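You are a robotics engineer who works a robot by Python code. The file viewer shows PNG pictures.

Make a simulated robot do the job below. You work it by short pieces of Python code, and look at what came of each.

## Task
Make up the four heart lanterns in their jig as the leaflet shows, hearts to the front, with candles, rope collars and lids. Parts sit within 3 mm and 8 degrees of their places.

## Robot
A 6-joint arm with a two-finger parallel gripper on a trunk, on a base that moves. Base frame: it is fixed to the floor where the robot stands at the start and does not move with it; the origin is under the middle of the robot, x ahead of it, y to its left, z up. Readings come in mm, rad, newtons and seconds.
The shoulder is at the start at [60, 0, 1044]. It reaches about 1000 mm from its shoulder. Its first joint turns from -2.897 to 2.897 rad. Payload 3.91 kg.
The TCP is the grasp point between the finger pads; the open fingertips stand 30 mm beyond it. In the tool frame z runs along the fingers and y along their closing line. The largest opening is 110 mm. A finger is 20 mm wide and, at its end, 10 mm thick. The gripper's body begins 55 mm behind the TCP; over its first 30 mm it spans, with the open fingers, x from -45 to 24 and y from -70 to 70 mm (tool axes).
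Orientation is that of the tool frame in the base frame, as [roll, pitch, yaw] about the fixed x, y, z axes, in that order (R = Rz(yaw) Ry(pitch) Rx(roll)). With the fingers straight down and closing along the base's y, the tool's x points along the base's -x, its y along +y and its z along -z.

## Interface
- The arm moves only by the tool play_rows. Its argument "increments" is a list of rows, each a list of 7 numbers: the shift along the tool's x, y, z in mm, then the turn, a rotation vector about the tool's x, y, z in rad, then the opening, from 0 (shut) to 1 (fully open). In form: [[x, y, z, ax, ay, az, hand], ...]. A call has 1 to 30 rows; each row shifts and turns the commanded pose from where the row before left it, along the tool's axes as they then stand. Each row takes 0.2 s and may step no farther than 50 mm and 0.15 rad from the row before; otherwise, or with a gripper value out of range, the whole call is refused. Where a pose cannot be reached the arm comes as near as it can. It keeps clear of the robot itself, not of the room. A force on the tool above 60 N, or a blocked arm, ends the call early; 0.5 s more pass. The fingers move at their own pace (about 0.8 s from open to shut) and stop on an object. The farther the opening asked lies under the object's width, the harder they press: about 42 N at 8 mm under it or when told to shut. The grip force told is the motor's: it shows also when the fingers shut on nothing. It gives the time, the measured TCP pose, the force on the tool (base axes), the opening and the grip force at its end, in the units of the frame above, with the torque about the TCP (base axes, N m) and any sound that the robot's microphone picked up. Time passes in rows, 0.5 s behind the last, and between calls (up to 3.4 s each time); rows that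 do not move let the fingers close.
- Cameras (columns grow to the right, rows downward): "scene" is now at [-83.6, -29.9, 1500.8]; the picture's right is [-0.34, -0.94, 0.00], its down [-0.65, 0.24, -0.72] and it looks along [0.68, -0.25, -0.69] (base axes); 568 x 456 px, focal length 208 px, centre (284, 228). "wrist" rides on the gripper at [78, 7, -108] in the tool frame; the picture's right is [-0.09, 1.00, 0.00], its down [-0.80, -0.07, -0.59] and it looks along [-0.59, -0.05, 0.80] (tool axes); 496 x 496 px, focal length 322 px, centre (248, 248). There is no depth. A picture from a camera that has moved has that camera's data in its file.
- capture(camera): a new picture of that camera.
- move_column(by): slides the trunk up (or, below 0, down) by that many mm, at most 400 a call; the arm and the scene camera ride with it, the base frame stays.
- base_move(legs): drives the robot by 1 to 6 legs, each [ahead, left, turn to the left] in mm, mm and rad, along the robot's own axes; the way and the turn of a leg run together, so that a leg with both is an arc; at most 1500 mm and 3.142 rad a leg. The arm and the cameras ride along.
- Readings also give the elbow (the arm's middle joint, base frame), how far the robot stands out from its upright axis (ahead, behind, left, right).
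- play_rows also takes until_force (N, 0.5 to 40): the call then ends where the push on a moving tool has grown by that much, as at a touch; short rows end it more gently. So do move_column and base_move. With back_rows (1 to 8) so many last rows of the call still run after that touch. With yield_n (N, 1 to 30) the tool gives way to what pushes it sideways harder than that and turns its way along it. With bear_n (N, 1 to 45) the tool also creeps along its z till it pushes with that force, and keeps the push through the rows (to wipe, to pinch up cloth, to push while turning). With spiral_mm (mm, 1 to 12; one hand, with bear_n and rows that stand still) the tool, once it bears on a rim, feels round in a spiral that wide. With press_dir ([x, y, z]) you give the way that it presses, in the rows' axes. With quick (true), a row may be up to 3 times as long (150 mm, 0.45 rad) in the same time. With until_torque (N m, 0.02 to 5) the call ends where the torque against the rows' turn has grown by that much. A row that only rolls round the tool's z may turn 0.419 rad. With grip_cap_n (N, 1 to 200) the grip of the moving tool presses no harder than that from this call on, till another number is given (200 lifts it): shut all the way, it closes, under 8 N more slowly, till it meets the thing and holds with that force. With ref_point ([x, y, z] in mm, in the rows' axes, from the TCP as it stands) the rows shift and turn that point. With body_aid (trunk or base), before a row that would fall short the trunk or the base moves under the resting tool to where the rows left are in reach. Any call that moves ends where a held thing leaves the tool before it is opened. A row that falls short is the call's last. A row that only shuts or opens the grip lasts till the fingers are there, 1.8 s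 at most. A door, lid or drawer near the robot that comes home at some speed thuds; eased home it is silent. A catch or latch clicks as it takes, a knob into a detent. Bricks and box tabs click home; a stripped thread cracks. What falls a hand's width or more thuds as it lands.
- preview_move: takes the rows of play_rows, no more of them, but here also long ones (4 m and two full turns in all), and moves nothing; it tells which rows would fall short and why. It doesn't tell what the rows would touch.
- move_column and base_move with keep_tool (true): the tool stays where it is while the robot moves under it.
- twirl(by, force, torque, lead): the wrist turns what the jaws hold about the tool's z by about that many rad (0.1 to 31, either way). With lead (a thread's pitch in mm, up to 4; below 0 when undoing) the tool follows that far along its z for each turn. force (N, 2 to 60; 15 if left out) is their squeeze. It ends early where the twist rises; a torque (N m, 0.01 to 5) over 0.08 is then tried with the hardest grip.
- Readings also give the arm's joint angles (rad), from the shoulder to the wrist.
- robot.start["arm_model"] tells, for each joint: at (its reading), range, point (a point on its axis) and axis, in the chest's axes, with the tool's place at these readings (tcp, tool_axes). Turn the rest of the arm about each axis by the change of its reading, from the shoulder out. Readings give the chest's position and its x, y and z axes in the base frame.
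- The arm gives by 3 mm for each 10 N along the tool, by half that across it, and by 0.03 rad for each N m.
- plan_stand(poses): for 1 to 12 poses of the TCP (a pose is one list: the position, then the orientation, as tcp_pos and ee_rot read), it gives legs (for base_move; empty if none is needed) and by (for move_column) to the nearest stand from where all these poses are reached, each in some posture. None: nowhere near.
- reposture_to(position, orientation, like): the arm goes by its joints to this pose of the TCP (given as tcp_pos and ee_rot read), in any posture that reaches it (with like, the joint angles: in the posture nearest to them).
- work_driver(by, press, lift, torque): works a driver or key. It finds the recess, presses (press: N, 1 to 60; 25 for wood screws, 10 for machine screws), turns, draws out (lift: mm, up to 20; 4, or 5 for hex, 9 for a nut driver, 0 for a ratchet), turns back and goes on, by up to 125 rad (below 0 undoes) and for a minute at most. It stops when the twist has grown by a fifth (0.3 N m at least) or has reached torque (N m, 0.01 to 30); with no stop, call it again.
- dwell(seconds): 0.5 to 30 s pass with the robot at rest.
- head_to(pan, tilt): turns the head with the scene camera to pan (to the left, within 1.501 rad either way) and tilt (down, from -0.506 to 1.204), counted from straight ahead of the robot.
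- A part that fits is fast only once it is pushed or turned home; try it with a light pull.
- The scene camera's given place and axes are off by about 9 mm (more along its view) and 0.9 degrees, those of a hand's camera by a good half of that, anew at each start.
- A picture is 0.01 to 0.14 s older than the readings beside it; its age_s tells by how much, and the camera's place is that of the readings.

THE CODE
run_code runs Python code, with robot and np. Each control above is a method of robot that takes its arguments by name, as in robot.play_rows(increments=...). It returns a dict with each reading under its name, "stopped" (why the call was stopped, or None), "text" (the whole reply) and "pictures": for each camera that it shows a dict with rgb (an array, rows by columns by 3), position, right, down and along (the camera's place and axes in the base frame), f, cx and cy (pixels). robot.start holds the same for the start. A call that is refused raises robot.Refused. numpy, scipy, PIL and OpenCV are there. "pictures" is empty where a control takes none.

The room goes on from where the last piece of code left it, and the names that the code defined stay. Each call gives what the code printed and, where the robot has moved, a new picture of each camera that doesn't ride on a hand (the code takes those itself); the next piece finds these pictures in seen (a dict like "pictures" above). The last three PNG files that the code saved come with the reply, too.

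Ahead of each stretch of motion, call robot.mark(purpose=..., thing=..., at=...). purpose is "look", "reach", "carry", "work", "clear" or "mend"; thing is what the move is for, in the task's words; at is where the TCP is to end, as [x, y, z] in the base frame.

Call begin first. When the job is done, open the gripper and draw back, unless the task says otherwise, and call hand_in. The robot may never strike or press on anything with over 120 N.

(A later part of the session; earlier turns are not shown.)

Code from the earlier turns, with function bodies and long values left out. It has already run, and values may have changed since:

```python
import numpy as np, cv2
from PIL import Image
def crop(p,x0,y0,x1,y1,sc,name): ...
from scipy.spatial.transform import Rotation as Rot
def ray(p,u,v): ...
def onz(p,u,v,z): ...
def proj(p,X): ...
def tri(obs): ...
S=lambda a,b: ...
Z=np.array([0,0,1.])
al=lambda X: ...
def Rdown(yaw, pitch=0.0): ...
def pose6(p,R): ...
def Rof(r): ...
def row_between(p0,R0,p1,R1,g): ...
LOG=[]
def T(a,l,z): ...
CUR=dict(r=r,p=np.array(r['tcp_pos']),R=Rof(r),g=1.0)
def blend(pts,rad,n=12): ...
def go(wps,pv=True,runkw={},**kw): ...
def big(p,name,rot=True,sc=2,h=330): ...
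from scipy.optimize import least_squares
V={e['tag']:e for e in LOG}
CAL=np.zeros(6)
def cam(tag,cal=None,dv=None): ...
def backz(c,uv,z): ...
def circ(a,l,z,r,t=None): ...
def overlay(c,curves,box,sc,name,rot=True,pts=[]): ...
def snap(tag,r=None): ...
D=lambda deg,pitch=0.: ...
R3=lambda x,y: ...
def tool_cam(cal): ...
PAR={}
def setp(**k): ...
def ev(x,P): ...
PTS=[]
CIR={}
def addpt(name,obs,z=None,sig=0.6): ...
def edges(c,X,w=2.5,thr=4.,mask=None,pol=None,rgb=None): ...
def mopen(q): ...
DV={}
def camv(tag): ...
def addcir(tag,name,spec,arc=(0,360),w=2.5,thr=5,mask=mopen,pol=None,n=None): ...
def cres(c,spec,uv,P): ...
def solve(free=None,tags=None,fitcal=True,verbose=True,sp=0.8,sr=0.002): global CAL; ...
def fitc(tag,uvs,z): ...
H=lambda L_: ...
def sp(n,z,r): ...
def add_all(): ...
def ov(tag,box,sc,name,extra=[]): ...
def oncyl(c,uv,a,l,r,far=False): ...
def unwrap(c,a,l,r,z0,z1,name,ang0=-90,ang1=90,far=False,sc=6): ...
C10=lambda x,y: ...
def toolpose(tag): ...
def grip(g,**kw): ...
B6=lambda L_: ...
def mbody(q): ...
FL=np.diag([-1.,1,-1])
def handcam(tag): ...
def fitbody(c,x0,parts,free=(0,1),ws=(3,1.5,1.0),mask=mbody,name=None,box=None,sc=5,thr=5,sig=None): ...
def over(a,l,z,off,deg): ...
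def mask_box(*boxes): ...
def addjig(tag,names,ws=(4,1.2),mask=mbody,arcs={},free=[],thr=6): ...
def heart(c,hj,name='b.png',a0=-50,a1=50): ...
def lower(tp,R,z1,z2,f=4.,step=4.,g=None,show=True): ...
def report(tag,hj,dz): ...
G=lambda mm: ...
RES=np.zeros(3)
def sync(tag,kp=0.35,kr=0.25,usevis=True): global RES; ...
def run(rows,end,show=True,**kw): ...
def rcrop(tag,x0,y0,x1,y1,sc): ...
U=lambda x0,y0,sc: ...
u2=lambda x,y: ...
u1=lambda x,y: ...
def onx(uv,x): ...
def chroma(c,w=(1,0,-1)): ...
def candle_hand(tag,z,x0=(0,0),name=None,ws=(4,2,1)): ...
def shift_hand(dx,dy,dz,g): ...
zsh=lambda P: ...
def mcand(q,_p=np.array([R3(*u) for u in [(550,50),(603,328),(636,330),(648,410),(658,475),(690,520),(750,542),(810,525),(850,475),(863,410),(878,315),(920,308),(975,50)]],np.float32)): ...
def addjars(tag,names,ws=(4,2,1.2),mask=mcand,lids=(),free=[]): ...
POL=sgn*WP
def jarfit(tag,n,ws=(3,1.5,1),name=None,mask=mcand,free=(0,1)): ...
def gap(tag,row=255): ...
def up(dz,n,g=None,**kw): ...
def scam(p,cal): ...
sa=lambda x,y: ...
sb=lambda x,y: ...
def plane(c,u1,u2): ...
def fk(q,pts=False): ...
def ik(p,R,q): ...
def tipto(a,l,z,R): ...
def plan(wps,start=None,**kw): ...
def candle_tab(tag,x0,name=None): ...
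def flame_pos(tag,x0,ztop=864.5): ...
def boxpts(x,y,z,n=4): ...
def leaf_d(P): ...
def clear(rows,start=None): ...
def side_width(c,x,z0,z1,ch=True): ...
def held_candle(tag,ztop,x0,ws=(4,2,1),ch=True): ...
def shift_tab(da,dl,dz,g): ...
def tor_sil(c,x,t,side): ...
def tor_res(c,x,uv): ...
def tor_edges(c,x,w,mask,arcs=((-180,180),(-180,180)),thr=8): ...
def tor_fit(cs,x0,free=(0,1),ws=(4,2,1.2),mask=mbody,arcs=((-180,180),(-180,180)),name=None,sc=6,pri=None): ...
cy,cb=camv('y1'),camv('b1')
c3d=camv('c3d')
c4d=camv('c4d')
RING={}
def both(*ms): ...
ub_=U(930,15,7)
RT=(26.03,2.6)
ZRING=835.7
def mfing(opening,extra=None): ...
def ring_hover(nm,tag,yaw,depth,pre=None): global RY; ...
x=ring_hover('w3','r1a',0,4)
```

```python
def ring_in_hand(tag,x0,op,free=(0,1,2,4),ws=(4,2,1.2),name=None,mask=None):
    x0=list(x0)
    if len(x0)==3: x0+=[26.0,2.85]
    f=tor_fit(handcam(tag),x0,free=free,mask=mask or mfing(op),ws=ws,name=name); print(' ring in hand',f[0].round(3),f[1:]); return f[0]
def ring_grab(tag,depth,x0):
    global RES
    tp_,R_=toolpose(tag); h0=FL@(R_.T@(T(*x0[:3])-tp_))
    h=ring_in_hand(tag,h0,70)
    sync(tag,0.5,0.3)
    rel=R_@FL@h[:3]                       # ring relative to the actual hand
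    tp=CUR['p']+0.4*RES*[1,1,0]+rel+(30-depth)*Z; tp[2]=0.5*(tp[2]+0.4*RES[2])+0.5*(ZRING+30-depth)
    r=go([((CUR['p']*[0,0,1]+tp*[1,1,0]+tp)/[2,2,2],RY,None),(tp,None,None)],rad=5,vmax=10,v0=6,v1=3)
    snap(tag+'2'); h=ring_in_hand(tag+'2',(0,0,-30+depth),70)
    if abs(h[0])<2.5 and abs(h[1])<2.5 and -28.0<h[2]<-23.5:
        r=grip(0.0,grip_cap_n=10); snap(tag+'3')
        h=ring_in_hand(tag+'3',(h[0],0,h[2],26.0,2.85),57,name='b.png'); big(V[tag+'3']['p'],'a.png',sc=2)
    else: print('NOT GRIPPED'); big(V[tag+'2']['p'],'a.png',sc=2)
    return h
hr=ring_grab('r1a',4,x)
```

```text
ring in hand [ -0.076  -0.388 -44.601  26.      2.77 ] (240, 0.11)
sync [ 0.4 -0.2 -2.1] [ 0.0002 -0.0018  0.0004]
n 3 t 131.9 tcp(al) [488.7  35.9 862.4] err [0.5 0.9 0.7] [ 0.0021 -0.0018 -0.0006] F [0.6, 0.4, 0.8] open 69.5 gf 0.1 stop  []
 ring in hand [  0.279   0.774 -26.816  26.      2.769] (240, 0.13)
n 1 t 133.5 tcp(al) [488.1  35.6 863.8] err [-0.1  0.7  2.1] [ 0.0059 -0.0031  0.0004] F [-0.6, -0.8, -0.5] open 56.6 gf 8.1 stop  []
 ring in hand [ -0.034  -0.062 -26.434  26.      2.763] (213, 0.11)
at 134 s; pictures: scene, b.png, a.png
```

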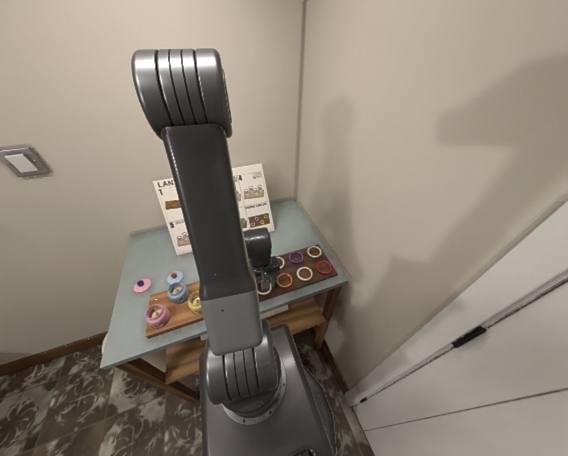

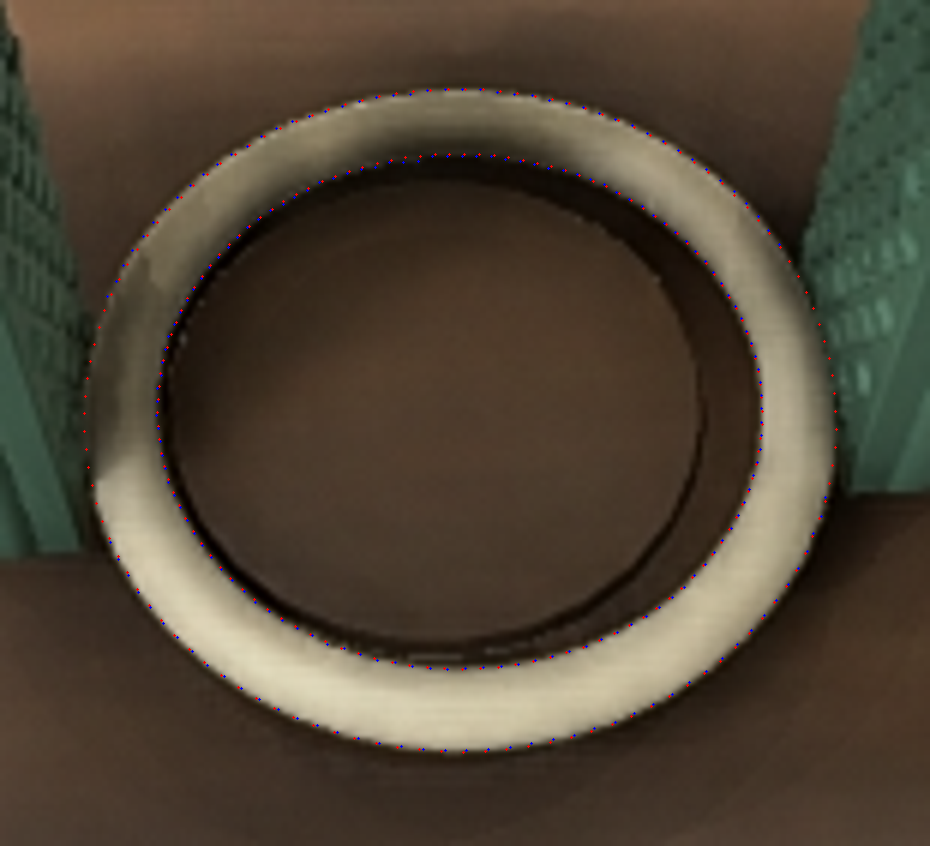

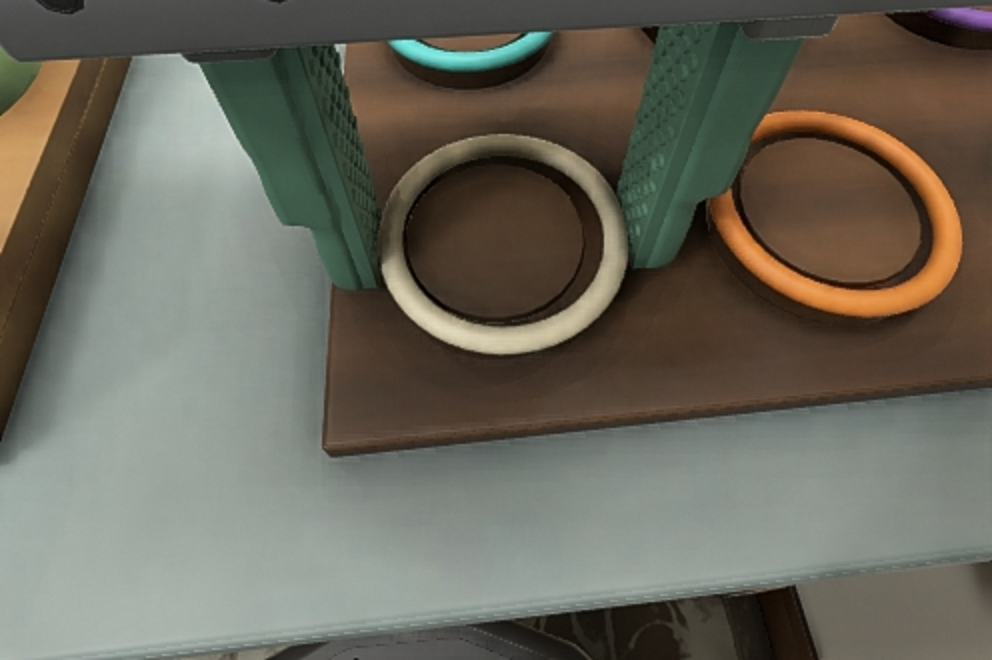

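```python
JN=dict(Jp='pink',Jb='blue',Jy='yellow',Jg='green')
def mring(h,op=57):
    ch=handcam(LOG[-1]['tag']); mf=mfing(op)
    return lambda q: mf(q) or tor_res(ch,h,np.array([q]))[0]<2.5
def ring_carry(nm,jar,tag,yaw,h,others):
    global RY
    RY=D(yaw); sync(LOG[-1]['tag'],0.25,0.15)
    tp=T(PAR[jar+'_a'],PAR[jar+'_l'],908.7)-RY@FL@h[:3]
    robot.mark(purpose='carry',thing=nm+' rope collar',at=list(map(float,tp-28*Z)))
    wps=[(CUR['p']*[1,1,0]+945*Z,None,0),(tp*[1,1,0]+953*Z,RY,0),(tp,None,0)]
    rows,end=plan(wps,rad=32,v1=4); b=clear(rows); t=robot.preview_move(increments=rows)['text']; assert t=='every row is in reach',t; assert b['right'][0]>12
    r=run(rows,end); snap(tag)
    return ring_look(tag,jar,h,others)
def ring_look(tag,jar,h,others):
    h=ring_in_hand(tag,list(h[:5])+[0,0],57,free=(0,1,2,5,6),ws=(3,1.5,1.2),name='b.png')
    m=mring(h); addjars(tag,[jar]+others,ws=(4,2,1.2),mask=m); print(' DV',DV[tag].round(4))
    j=fitbody(camv(tag),(PAR[jar+'_a'],PAR[jar+'_l'],PAR['zr2']),[(0,21.0,(-180,180),POL),(-18,28.4,(60,100)),(-18,28.4,(-100,-60))],free=(0,1),ws=(2,1.2,1),mask=m)
    tp_,R_=toolpose(tag); print(' ring',al(tp_+R_@FL@h[:3]),'jar',j[0][:2].round(1),j[1:],'was',round(PAR[jar+'_a'],1),round(PAR[jar+'_l'],1),'tilt',al(R_[:,2]*1000)[:2])
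    ov(tag,(0,0,496,330),3,'a.png'); return h,j[0]
hr,jj=ring_carry('white','Jp','r1b',0,hr,['Jy','Jb'])
```

```text
sync [-0.7 -0.5  1.8] [ 0.0034 -0.0013  0.001 ]
{'right': (237, 'body', [488.0, 35.0, 907.0]), 'back': (404, 'arm', [488.0, 35.0, 878.0]), 'leaflet': (228, 'fing', [488.0, 35.0, 878.0])} q [-0.94  0.47  0.    1.98 -0.    0.69  0.94]
n 12 t 136.9 tcp(al) [485.7 367.1 936. ] err [-0.4  1.1  0.9] [ 0.0034 -0.0043  0.0004] F [-0.2, 0.0, -0.8] open 56.5 gf 8.1 stop  []
 ring in hand [ 9.6000e-02  2.4000e-02 -2.6035e+01  2.6000e+01  2.7630e+00 -7.0000e-03
  2.1000e-02] (203, 0.21)
 DV [ 1.153e-01  1.351e-01  1.994e-01 -1.200e-03 -1.000e-04  3.300e-03]
 ring [485.1 367.2 910.1] jar [485.9 366.1] (98, 0.25) was 486.0 365.9 tilt [-0.4 -0.3]
at 137 s; pictures: scene, b.png, a.png
```

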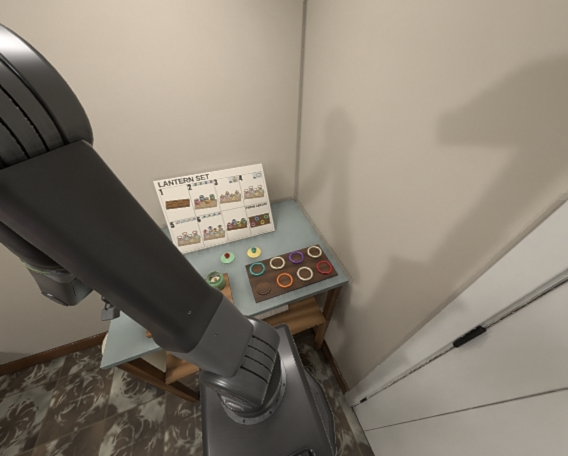

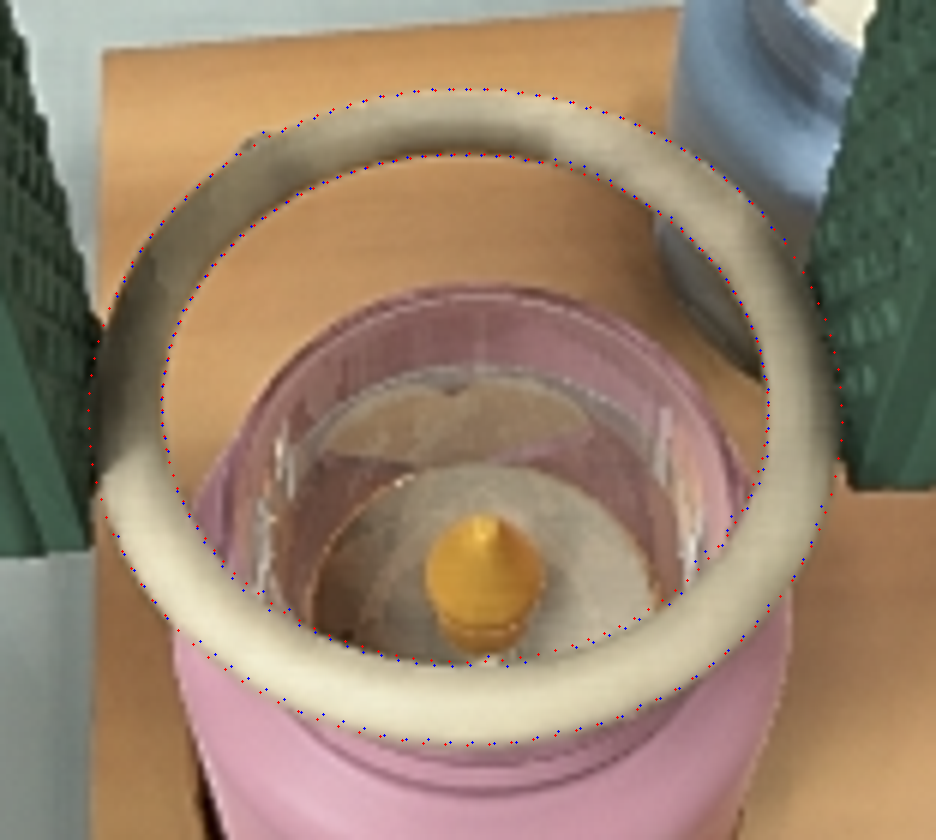

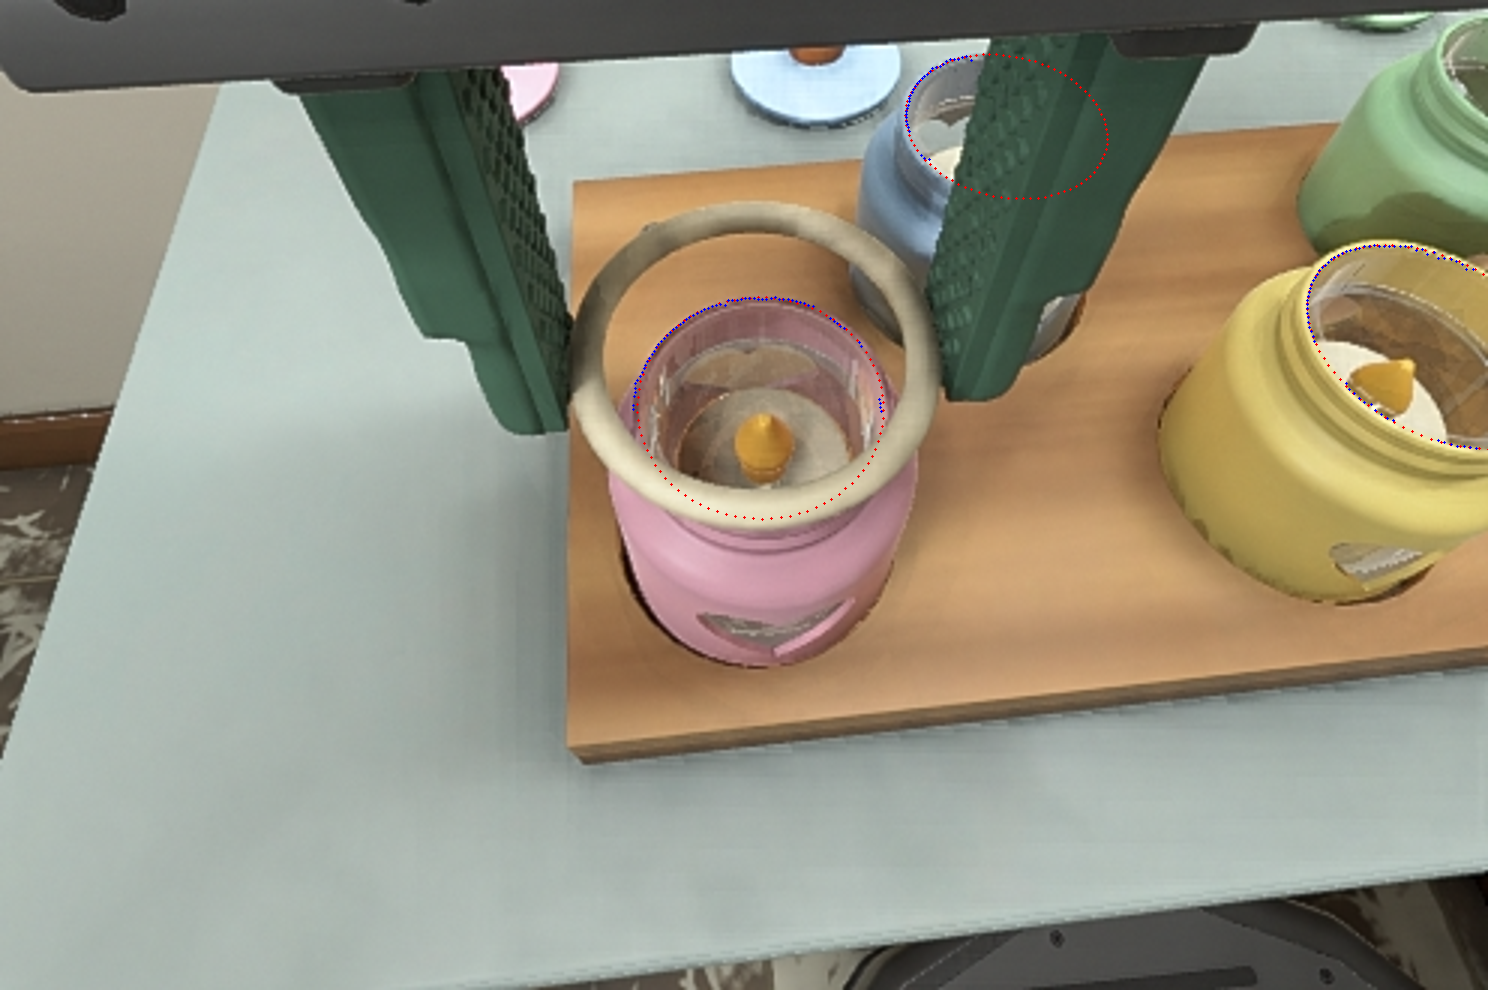

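```python
def hue_img(c):
    im=c['rgb'].astype(float)+4; s=im.sum(-1,keepdims=True); d=dict(c); d['rgb']=np.clip(im/s*500-60,0,255); return d
def edges_hue(tag,name,spec,arc,w,mask):
    c=camv(tag); a,l,z,r_=[ev(x,PAR) for x in spec]; b=np.arctan2(c['position'][1]-l,c['position'][0]-a)
    n=max(10,int(np.radians(arc[1]-arc[0])*r_*322/np.linalg.norm(c['position']-[a,l,z])/1.5))
    uv=edges(c,circ(a,l,z,r_,b+np.radians(np.linspace(*arc,n))),w,4,mask,None,hue_img(c)['rgb'])
    if len(uv)>3: CIR[(tag,name)]=(spec,uv)
zro=lambda P:P['zr2']-0.0
def jar_outline(tag,n,w,mask,rim=True):
    if rim: edges_hue(tag,n+'out',(n+'_a',n+'_l','zr2',22.1),(130,230),w,mask)
    edges_hue(tag,n+'s1',(n+'_a',n+'_l',zsh,28.4),(65,95),w,mask); edges_hue(tag,n+'s2',(n+'_a',n+'_l',zsh,28.4),(-95,-65),w,mask)
tag='r1b'; m=mring(hr); del CIR[(tag,'Jpin')]
PTS.append((tag,('jBL_a','jBL_l','zj'),np.array(R3(574,183)),0.5))
for w in (2.5,1.5):
    jar_outline(tag,'Jp',w,m); addcir(tag,'lb',sp('lb','zl','rl'),arc=(60,100),w=w,mask=m)
    solve(free=[],tags=[tag],fitcal=False,verbose=False)
solve(free=['Jp_a','Jp_l'],tags=[tag],fitcal=False,verbose=2)
tp_,R_=toolpose(tag); print('ring',al(tp_+R_@FL@hr[:3]))
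ov(tag,(170,90,320,270),6,'a.png',extra=[circ(PAR['hFL_a'],PAR['hFL_l'],PAR['zj'],PAR['rh'])])
print('pink flame',tri([(camv('r1b'),*R3(765,415)),(camv('c2f'),*R3(759,412))]),backz(camv('r1b'),R3(764.5,443),873).round(1))
```

```text
CAL [-2.1573e+00  3.2540e-01  6.3021e+00 -6.3000e-03  6.3000e-03 -4.7000e-03] sd [1. 1. 1. 1. 1. 1.] cost 43.8
r1b [ 0.3  0.2 -0.5] [-0.0039 -0.0044  0.0021]; 
Jp_a=484.9±0.2, Jp_l=365.5±0.1
{('r1b', 'jBL_a'): [0.51, 1.1], ('r1b', 'Jyin'): (67, 0.46), ('r1b', 'Jbin'): (35, 0.4), ('r1b', 'Jpout'): (23, 0.44), ('r1b', 'Jps1'): (13, 0.23), ('r1b', 'Jps2'): (7, 0.34), ('r1b', 'lb'): (10, 0.14)}
ring [485.3 367.2 909.5]
pink flame (array([486.5725914 , 365.15012843, 883.91816934]), [np.float64(0.15709122880954288), np.float64(0.15709122880952336)]) [[486.4 364.9 873. ]]
at 137 s; pictures: a.png
```

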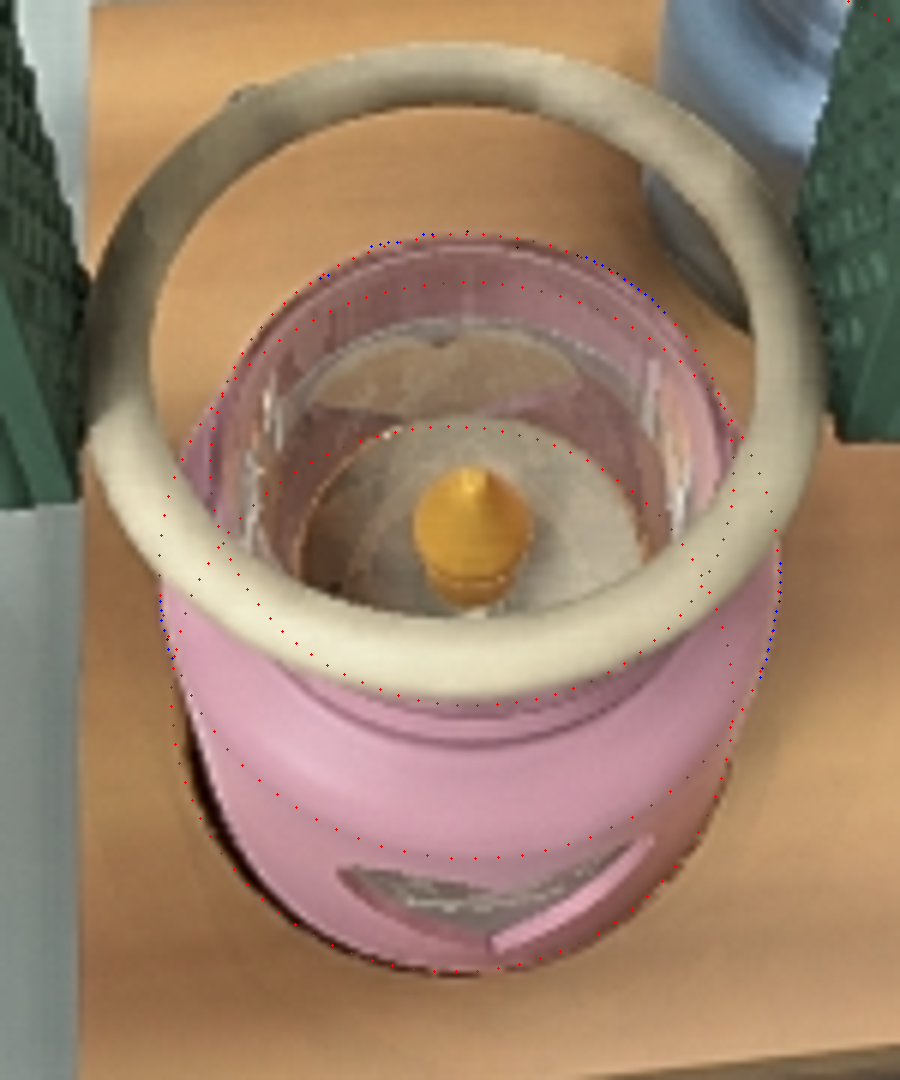

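```python
def ring_set(tag,d,h,zend,jar):
    "d: wanted shift (a,l) of the actual hand"
    sync(tag,0.4,0.3)
    tp=CUR['p']+T(d[0],d[1],0)+0.4*RES*[1,1,0]*0+RES*[1,1,0]*1.0-0.6*RES*[1,1,0]
    r=lower(tp,RY,897-h[2],zend-h[2],f=2.5,step=3.5)
    snap(tag+'2'); h2=ring_in_hand(tag+'2',list(h[:7]),57,free=(0,1,2,5,6),ws=(3,1.5,1.2),name='b.png')
    z=(toolpose(tag+'2')[0][2]+V[tag+'2']['tcp'][2])/2+h2[2]; print(' ring z',round(z,1)); big(V[tag+'2']['p'],'a.png',sc=3)
    return h2,z
PAR['Jp_a'],PAR['Jp_l']=485.4,365.6
h2,z=ring_set('r1b',(-0.2,-1.6),hr,872,'Jp')
```

```text
sync [-0.9  1.3  0.4] [-0.0041 -0.0027  0.0037]
n 11 t 139.5 tcp(al) [485.8 364.5 906. ] err [ 0.6 -0.7  8. ] [ 0.0034 -0.0043  0.0004] F [0.6, 0.4, 1.2] open 56.5 gf 8.4 stop stopped in row 10: the force on the tool changed by as much as was asked; the commanded po []
 ring in hand [  0.551  -0.248 -26.189  26.      2.763   0.028   0.042] (147, 0.36)
 ring z 880.2
at 139 s; pictures: scene, b.png, a.png
```

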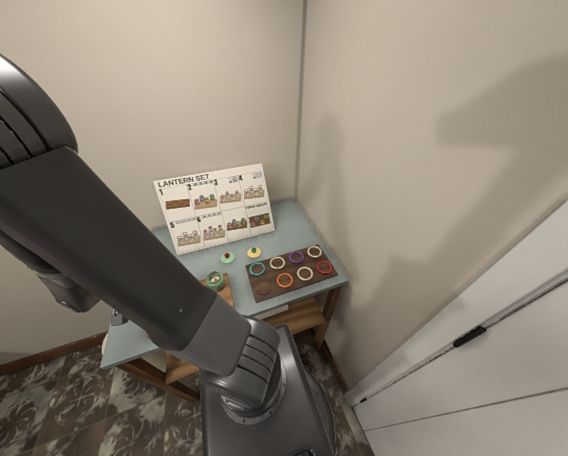

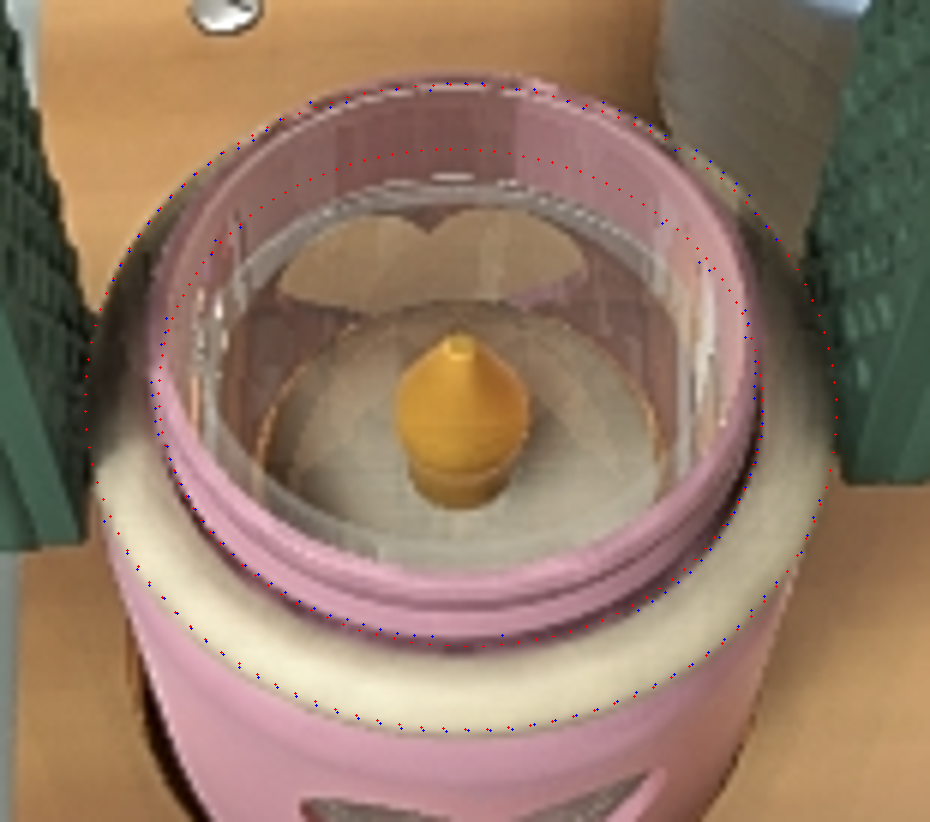

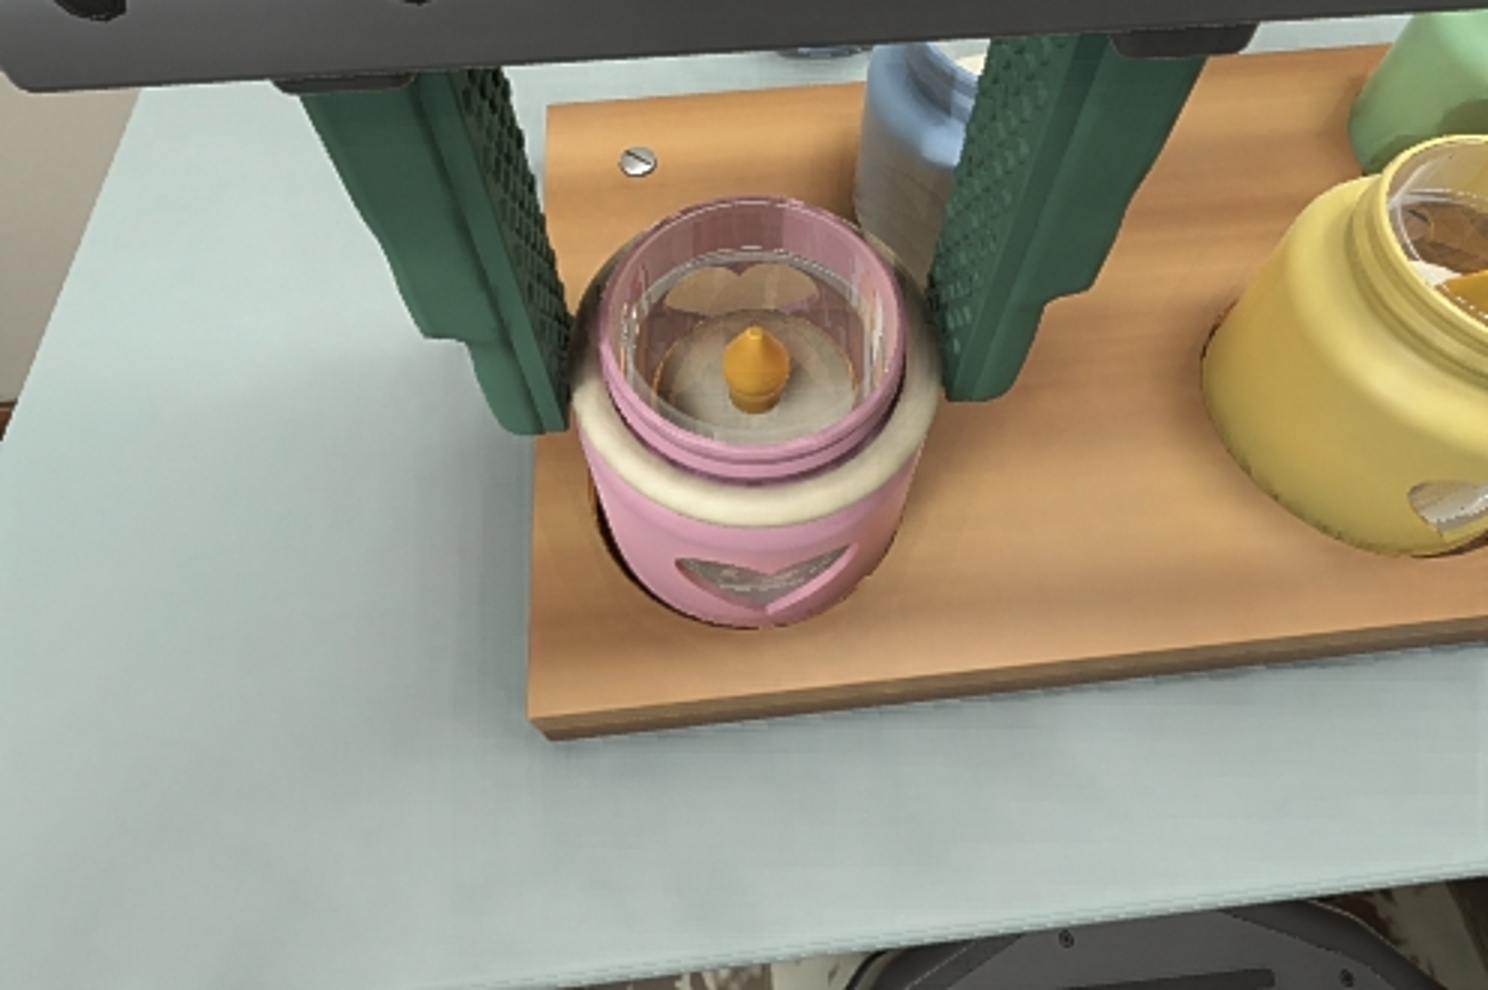

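```python
def ring_release(nm,tag,h):
    robot.mark(purpose='clear',thing=nm+' rope collar',at=list(map(float,CUR['p']+35*Z)))
    r=grip(G(70)); snap(tag)
    f=tor_fit(handcam(tag),list(h[:3])+[26,2.77],free=(0,1,2),mask=mfing(70),ws=(3,1.5,1.2),arcs=((-100,100),(-60,60)),name='c.png'); print(' after release',f[0].round(2),f[1:])
    sync(tag,0.3,0.15)
ring_release('white','r1c',h2)
RING['w1']=np.array([570.8,-41.5])
x=ring_hover('w1','r2a',0,4)
```

```text
n 1 t 140.0 tcp(al) [485.6 364.4 906.5] err [ 0.4 -0.8  0.5] [ 0.004  -0.0024  0.0004] F [-0.7, 0.1, 0.0] open 69.7 gf 0.0 stop  []
 after release [  0.93  -0.36 -26.78  26.     2.77] (82, 0.21)
sync [ 0.2 -0.4  0.4] [ 0.0018 -0.0007  0.0003]
{'right': (160, 'body', [571.0, -42.0, 892.0]), 'back': (323, 'arm', [571.0, -42.0, 882.0]), 'leaflet': (159, 'fing', [571.0, -42.0, 882.0])} q [ 0.29  0.65  0.    1.92 -0.    0.57 -0.29]
n 14 t 143.9 tcp(al) [570.5 -42.3 880.3] err [-0.3 -0.8 -1.4] [ 0.004  -0.0024  0.0004] F [-0.2, -0.5, -0.2] open 69.7 gf 0.1 stop  []
ring [570.9 -43.4 835.7] (240, 0.3) z free [571.  -43.4 835.3] tool [569.9 -43.1 880.4]
at 144 s; pictures: scene, c.png, b.png, a.png
```

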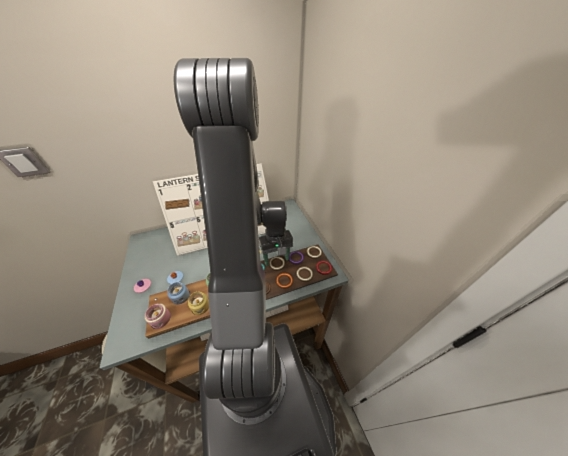

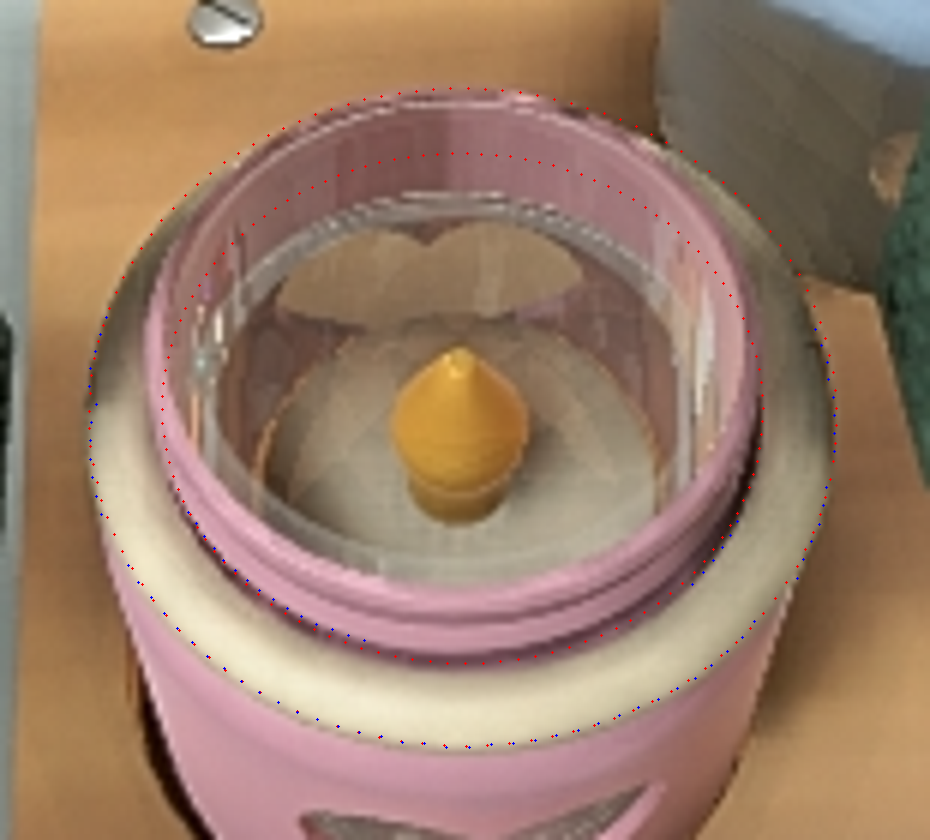

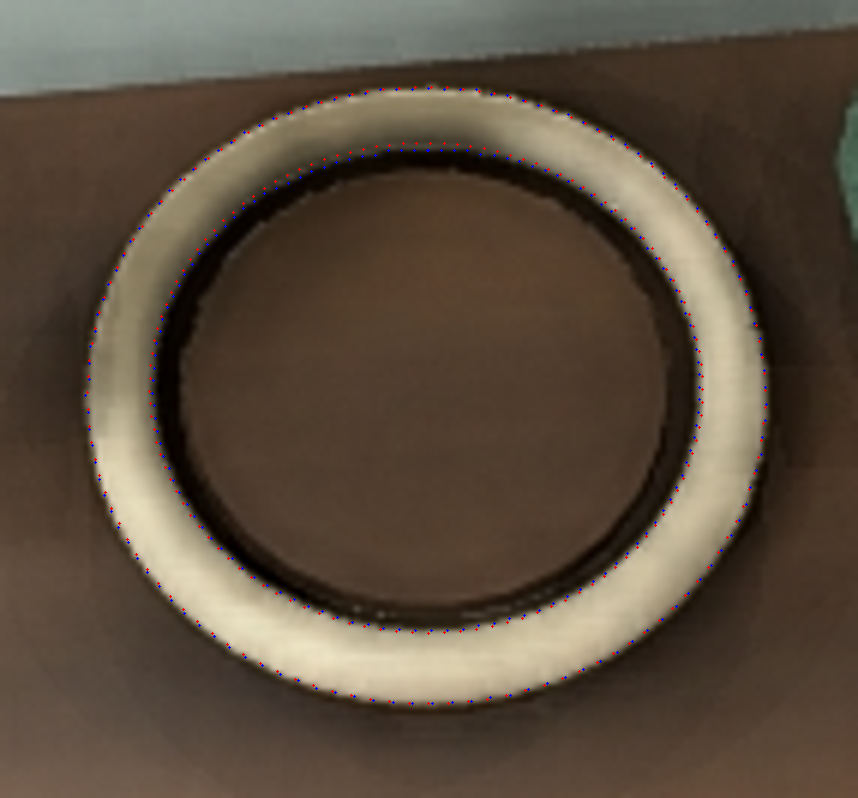

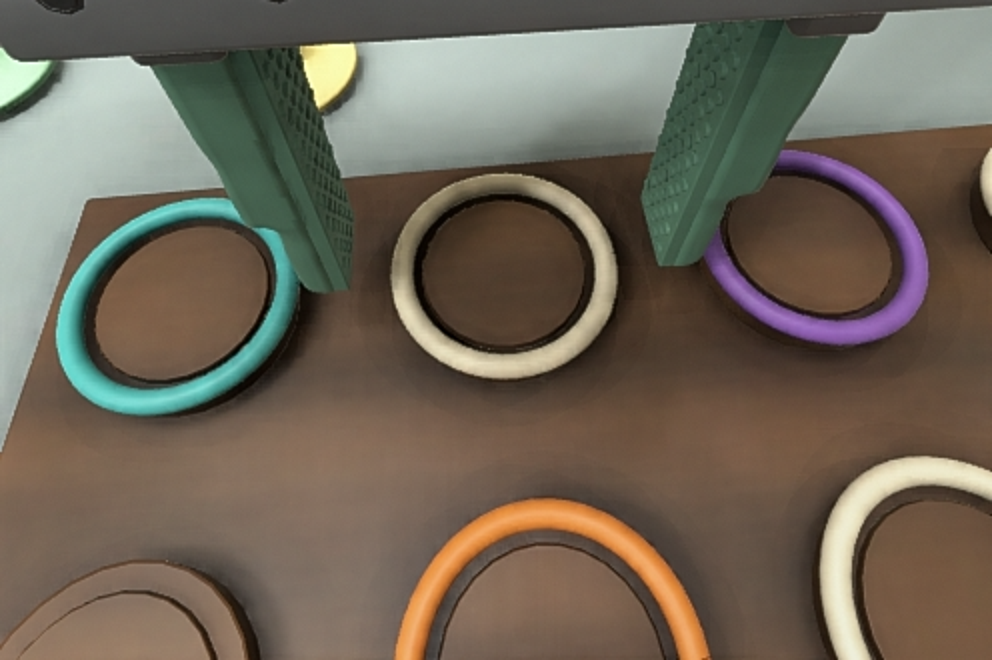

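```python
for nm in ('teal','pur','or','w4'):
    f=tor_fit(camv('r2a'),(*RING[nm],ZRING,26,2.77),mask=mfing(70),ws=(7,4,2,1.2)); print(nm,f[0][:2].round(1),f[1:]); RING[nm]=f[0][:2]
HOLE=dict(Jp='hFL',Jb='hBL',Jy='hFR',Jg='hBR')
def ring_look(tag,jar,h,others):
    h=ring_in_hand(tag,list(h[:5])+[0,0],57,free=(0,1,2,5,6),ws=(3,1.5,1.2),name='b.png')
    m=mring(h)
    for w in (4,2,1.3):
        for n in others: addcir(tag,n+'in',sp(n,'zr2','ri'),arc=(-100,100),w=w,thr=6,mask=m,pol=POL)
        jar_outline(tag,jar,w+0.5,m); addcir(tag,'hole',sp(HOLE[jar],'zj','rh'),arc=(-50,50),w=min(w,2),mask=m,thr=8)
        solve(free=[],tags=[tag],fitcal=False,verbose=False)
    print(' DV',DV[tag].round(4)); old=(PAR[jar+'_a'],PAR[jar+'_l']); c=camv(tag)
    j=fitbody(hue_img(c),(*old,PAR['zr2']),[(0,22.1,(130,230)),(-18,28.4,(60,95)),(-18,28.4,(-95,-60))],free=(0,1),ws=(2.5,1.5),mask=m,thr=3)
    j2=fitbody(c,j[0],[(0,22.1,(120,240)),(-18,28.4,(60,95)),(-18,28.4,(-95,-60))],free=(0,1),ws=(1.0,1.0),mask=m)
    tp_,R_=toolpose(tag); X=al(tp_+R_@FL@h[:3]); print(' ring',X,'jar hue',j[0][:2].round(1),j[1:],'rgb',j2[0][:2].round(1),j2[1:],'was',np.round(old,1),'tilt',al(R_[:,2]*1000)[:2])
    ov(tag,(0,0,496,330),3,'a.png'); d=(j[0][:2]+j2[0][:2]+np.array(old))/3-X[:2]; print(' shift',d.round(2)); return h,d
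hr=ring_grab('r2a',4,x)
if CUR['g']==0: hr,d=ring_carry('white','Jb','r2b',0,hr,['Jy','Jg'])
```

```text
teal [569.4  37. ] (170, 0.22)
pur [ 572.4 -123.9] (167, 0.24)
or [488.4 -45. ] (109, 0.25)
w4 [ 489.9 -125.4] (84, 0.16)
 ring in hand [  1.117  -0.478 -45.188  26.      2.764] (240, 0.11)
sync [-0.6 -1.2 -1.3] [ 0.003  -0.0011  0.0006]
n 3 t 145.0 tcp(al) [571.4 -41.  861.5] err [-0.   1.7 -0.1] [ 0.0059 -0.0031  0.0004] F [0.2, -0.1, 0.2] open 69.7 gf 0.0 stop  []
 ring in hand [ -0.249  -0.205 -26.582  26.      2.767] (240, 0.14)
n 1 t 146.3 tcp(al) [571.5 -41.5 861.9] err [0.  1.2 0.3] [0.0063 0.001  0.0004] F [1.0, 0.6, 0.0] open 56.7 gf 8.8 stop  []
 ring in hand [ -0.657  -0.067 -25.906  26.      2.775] (211, 0.14)
sync [0.3 0.6 0.4] [0.0054 0.0021 0.0008]
{'right': (159, 'body', [572.0, -43.0, 879.0]), 'back': (322, 'arm', [572.0, -43.0, 879.0]), 'leaflet': (157, 'fing', [572.0, -43.0, 879.0])} q [-0.7   0.5   0.    1.94 -0.    0.71  0.7 ]
n 12 t 149.8 tcp(al) [549.7 309.2 933. ] err [ 1.9  0.5 -1.6] [0.0025 0.0023 0.0004] F [0.1, -0.5, -0.2] open 56.7 gf 8.7 stop  []
 ring in hand [-5.2800e-01 -5.7000e-02 -2.5623e+01  2.6000e+01  2.7750e+00  1.0000e-03
  1.8000e-02] (197, 0.26)
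 DV [ 8.405e-01 -3.762e-01  4.357e-01  3.900e-03  6.000e-04 -1.800e-03]
 ring [549.2 308.7 908.2] jar hue [546.  308.4] (87, 0.28) rgb [547.  308.2] (98, 0.16) was [547.2 308.7] tilt [-3.5  6.2]
 shift [-2.48 -0.3 ]
at 150 s; pictures: scene, b.png, a.png
```

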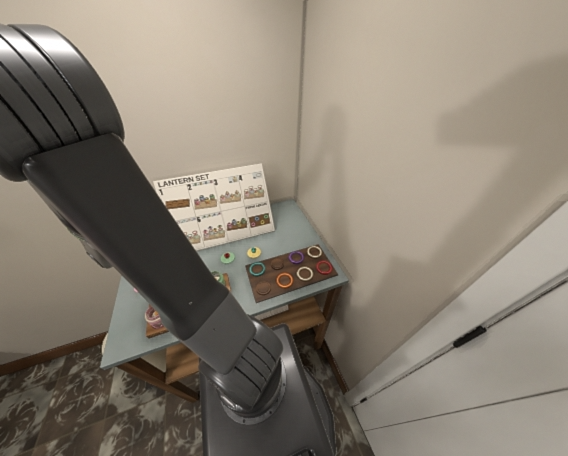

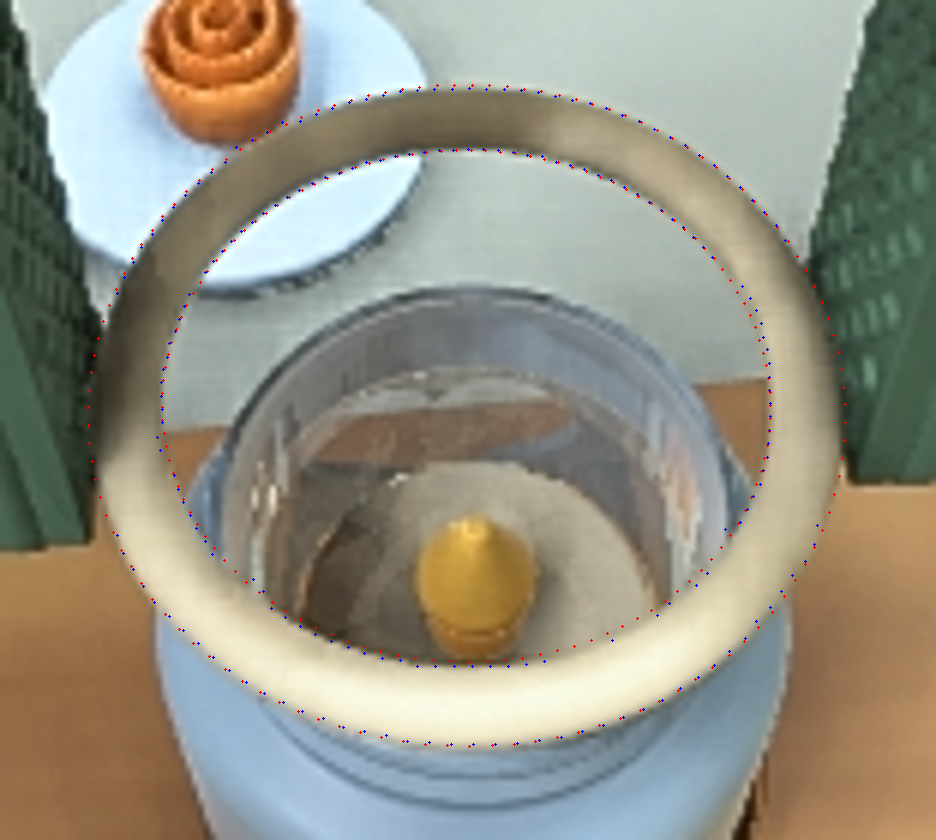

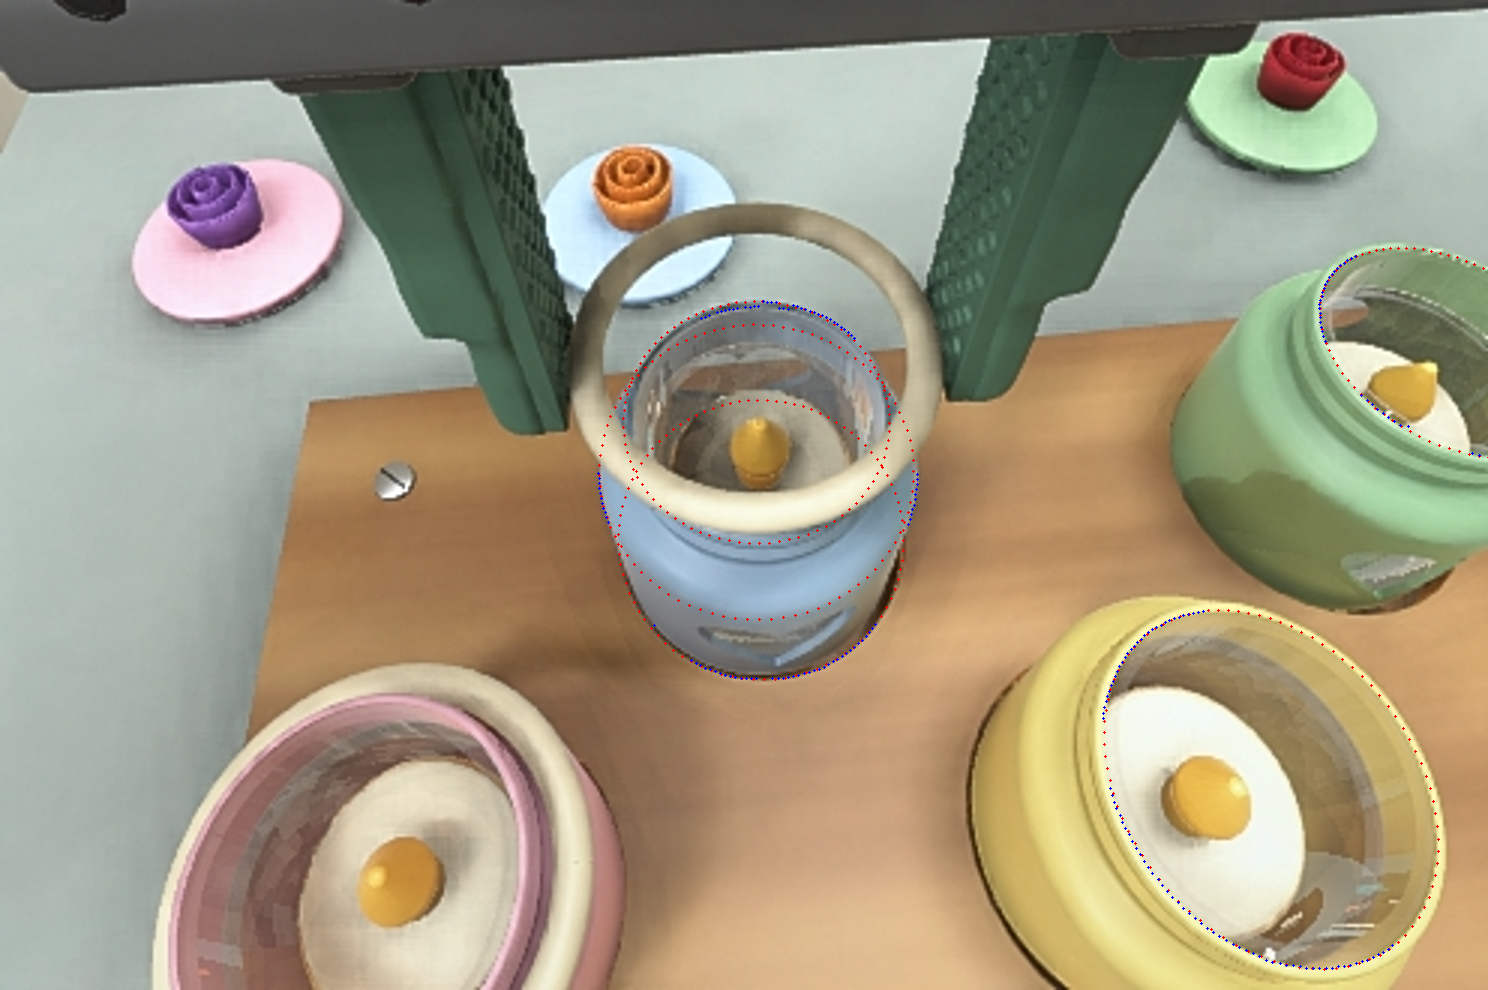

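```python
c=camv('r2b')
for n,u in (('Jp',(401,882)),('Jy',(1206,798)),('Jg',(1402,393)),('Jb',(760,447))):
    X=backz(c,R3(*u),873)[0]; print(n,X[:2].round(1),'to jar',(X[:2]-[PAR[n+'_a'],PAR[n+'_l']]).round(1),'to hole',(X[:2]-[PAR[HOLE[n]+'_a'],PAR[HOLE[n]+'_l']]).round(1))
h2,z=ring_set('r2b',(-2.3,-0.3),hr,872,'Jb')
if z<881.5:
    ring_release('white','r2c',h2)
```

```text
Jp [487.2 364.7] to jar [ 1.8 -0.9] to hole [ 1.3 -2. ]
Jy [487.9 247.4] to jar [-0.7  1.7] to hole [-0.   0.9]
Jg [549.7 186.6] to jar [ 0.1 -1.4] to hole [ 0.5 -1. ]
Jb [549.1 307.8] to jar [ 2.  -0.8] to hole [2.3 0.1]
sync [ 2.  -0.1 -0.8] [ 0.0071  0.0013 -0.0008]
n 11 t 152.4 tcp(al) [547.8 308.2 905.2] err [ 1.  -0.1  7.6] [0.0034 0.002  0.0004] F [0.0, -0.5, 0.2] open 56.7 gf 8.2 stop stopped in row 10: the force on the tool changed by as much as was asked; the commanded po []
 ring in hand [-9.6000e-02 -2.5500e-01 -2.5327e+01  2.6000e+01  2.7750e+00  7.0000e-03
  1.0000e-02] (147, 0.31)
 ring z 880.1
n 1 t 153.0 tcp(al) [547.  308.4 906.5] err [0.2 0.1 1.3] [ 0.0002 -0.0011  0.0004] F [0.4, -0.3, 0.0] open 69.7 gf 0.0 stop  []
 after release [  0.29  -0.64 -25.72  26.     2.77] (83, 0.18)
sync [-0.1 -0.2  1.3] [-0.0006 -0.0003  0.0008]
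at 153 s; pictures: scene, b.png, a.png, c.png
```

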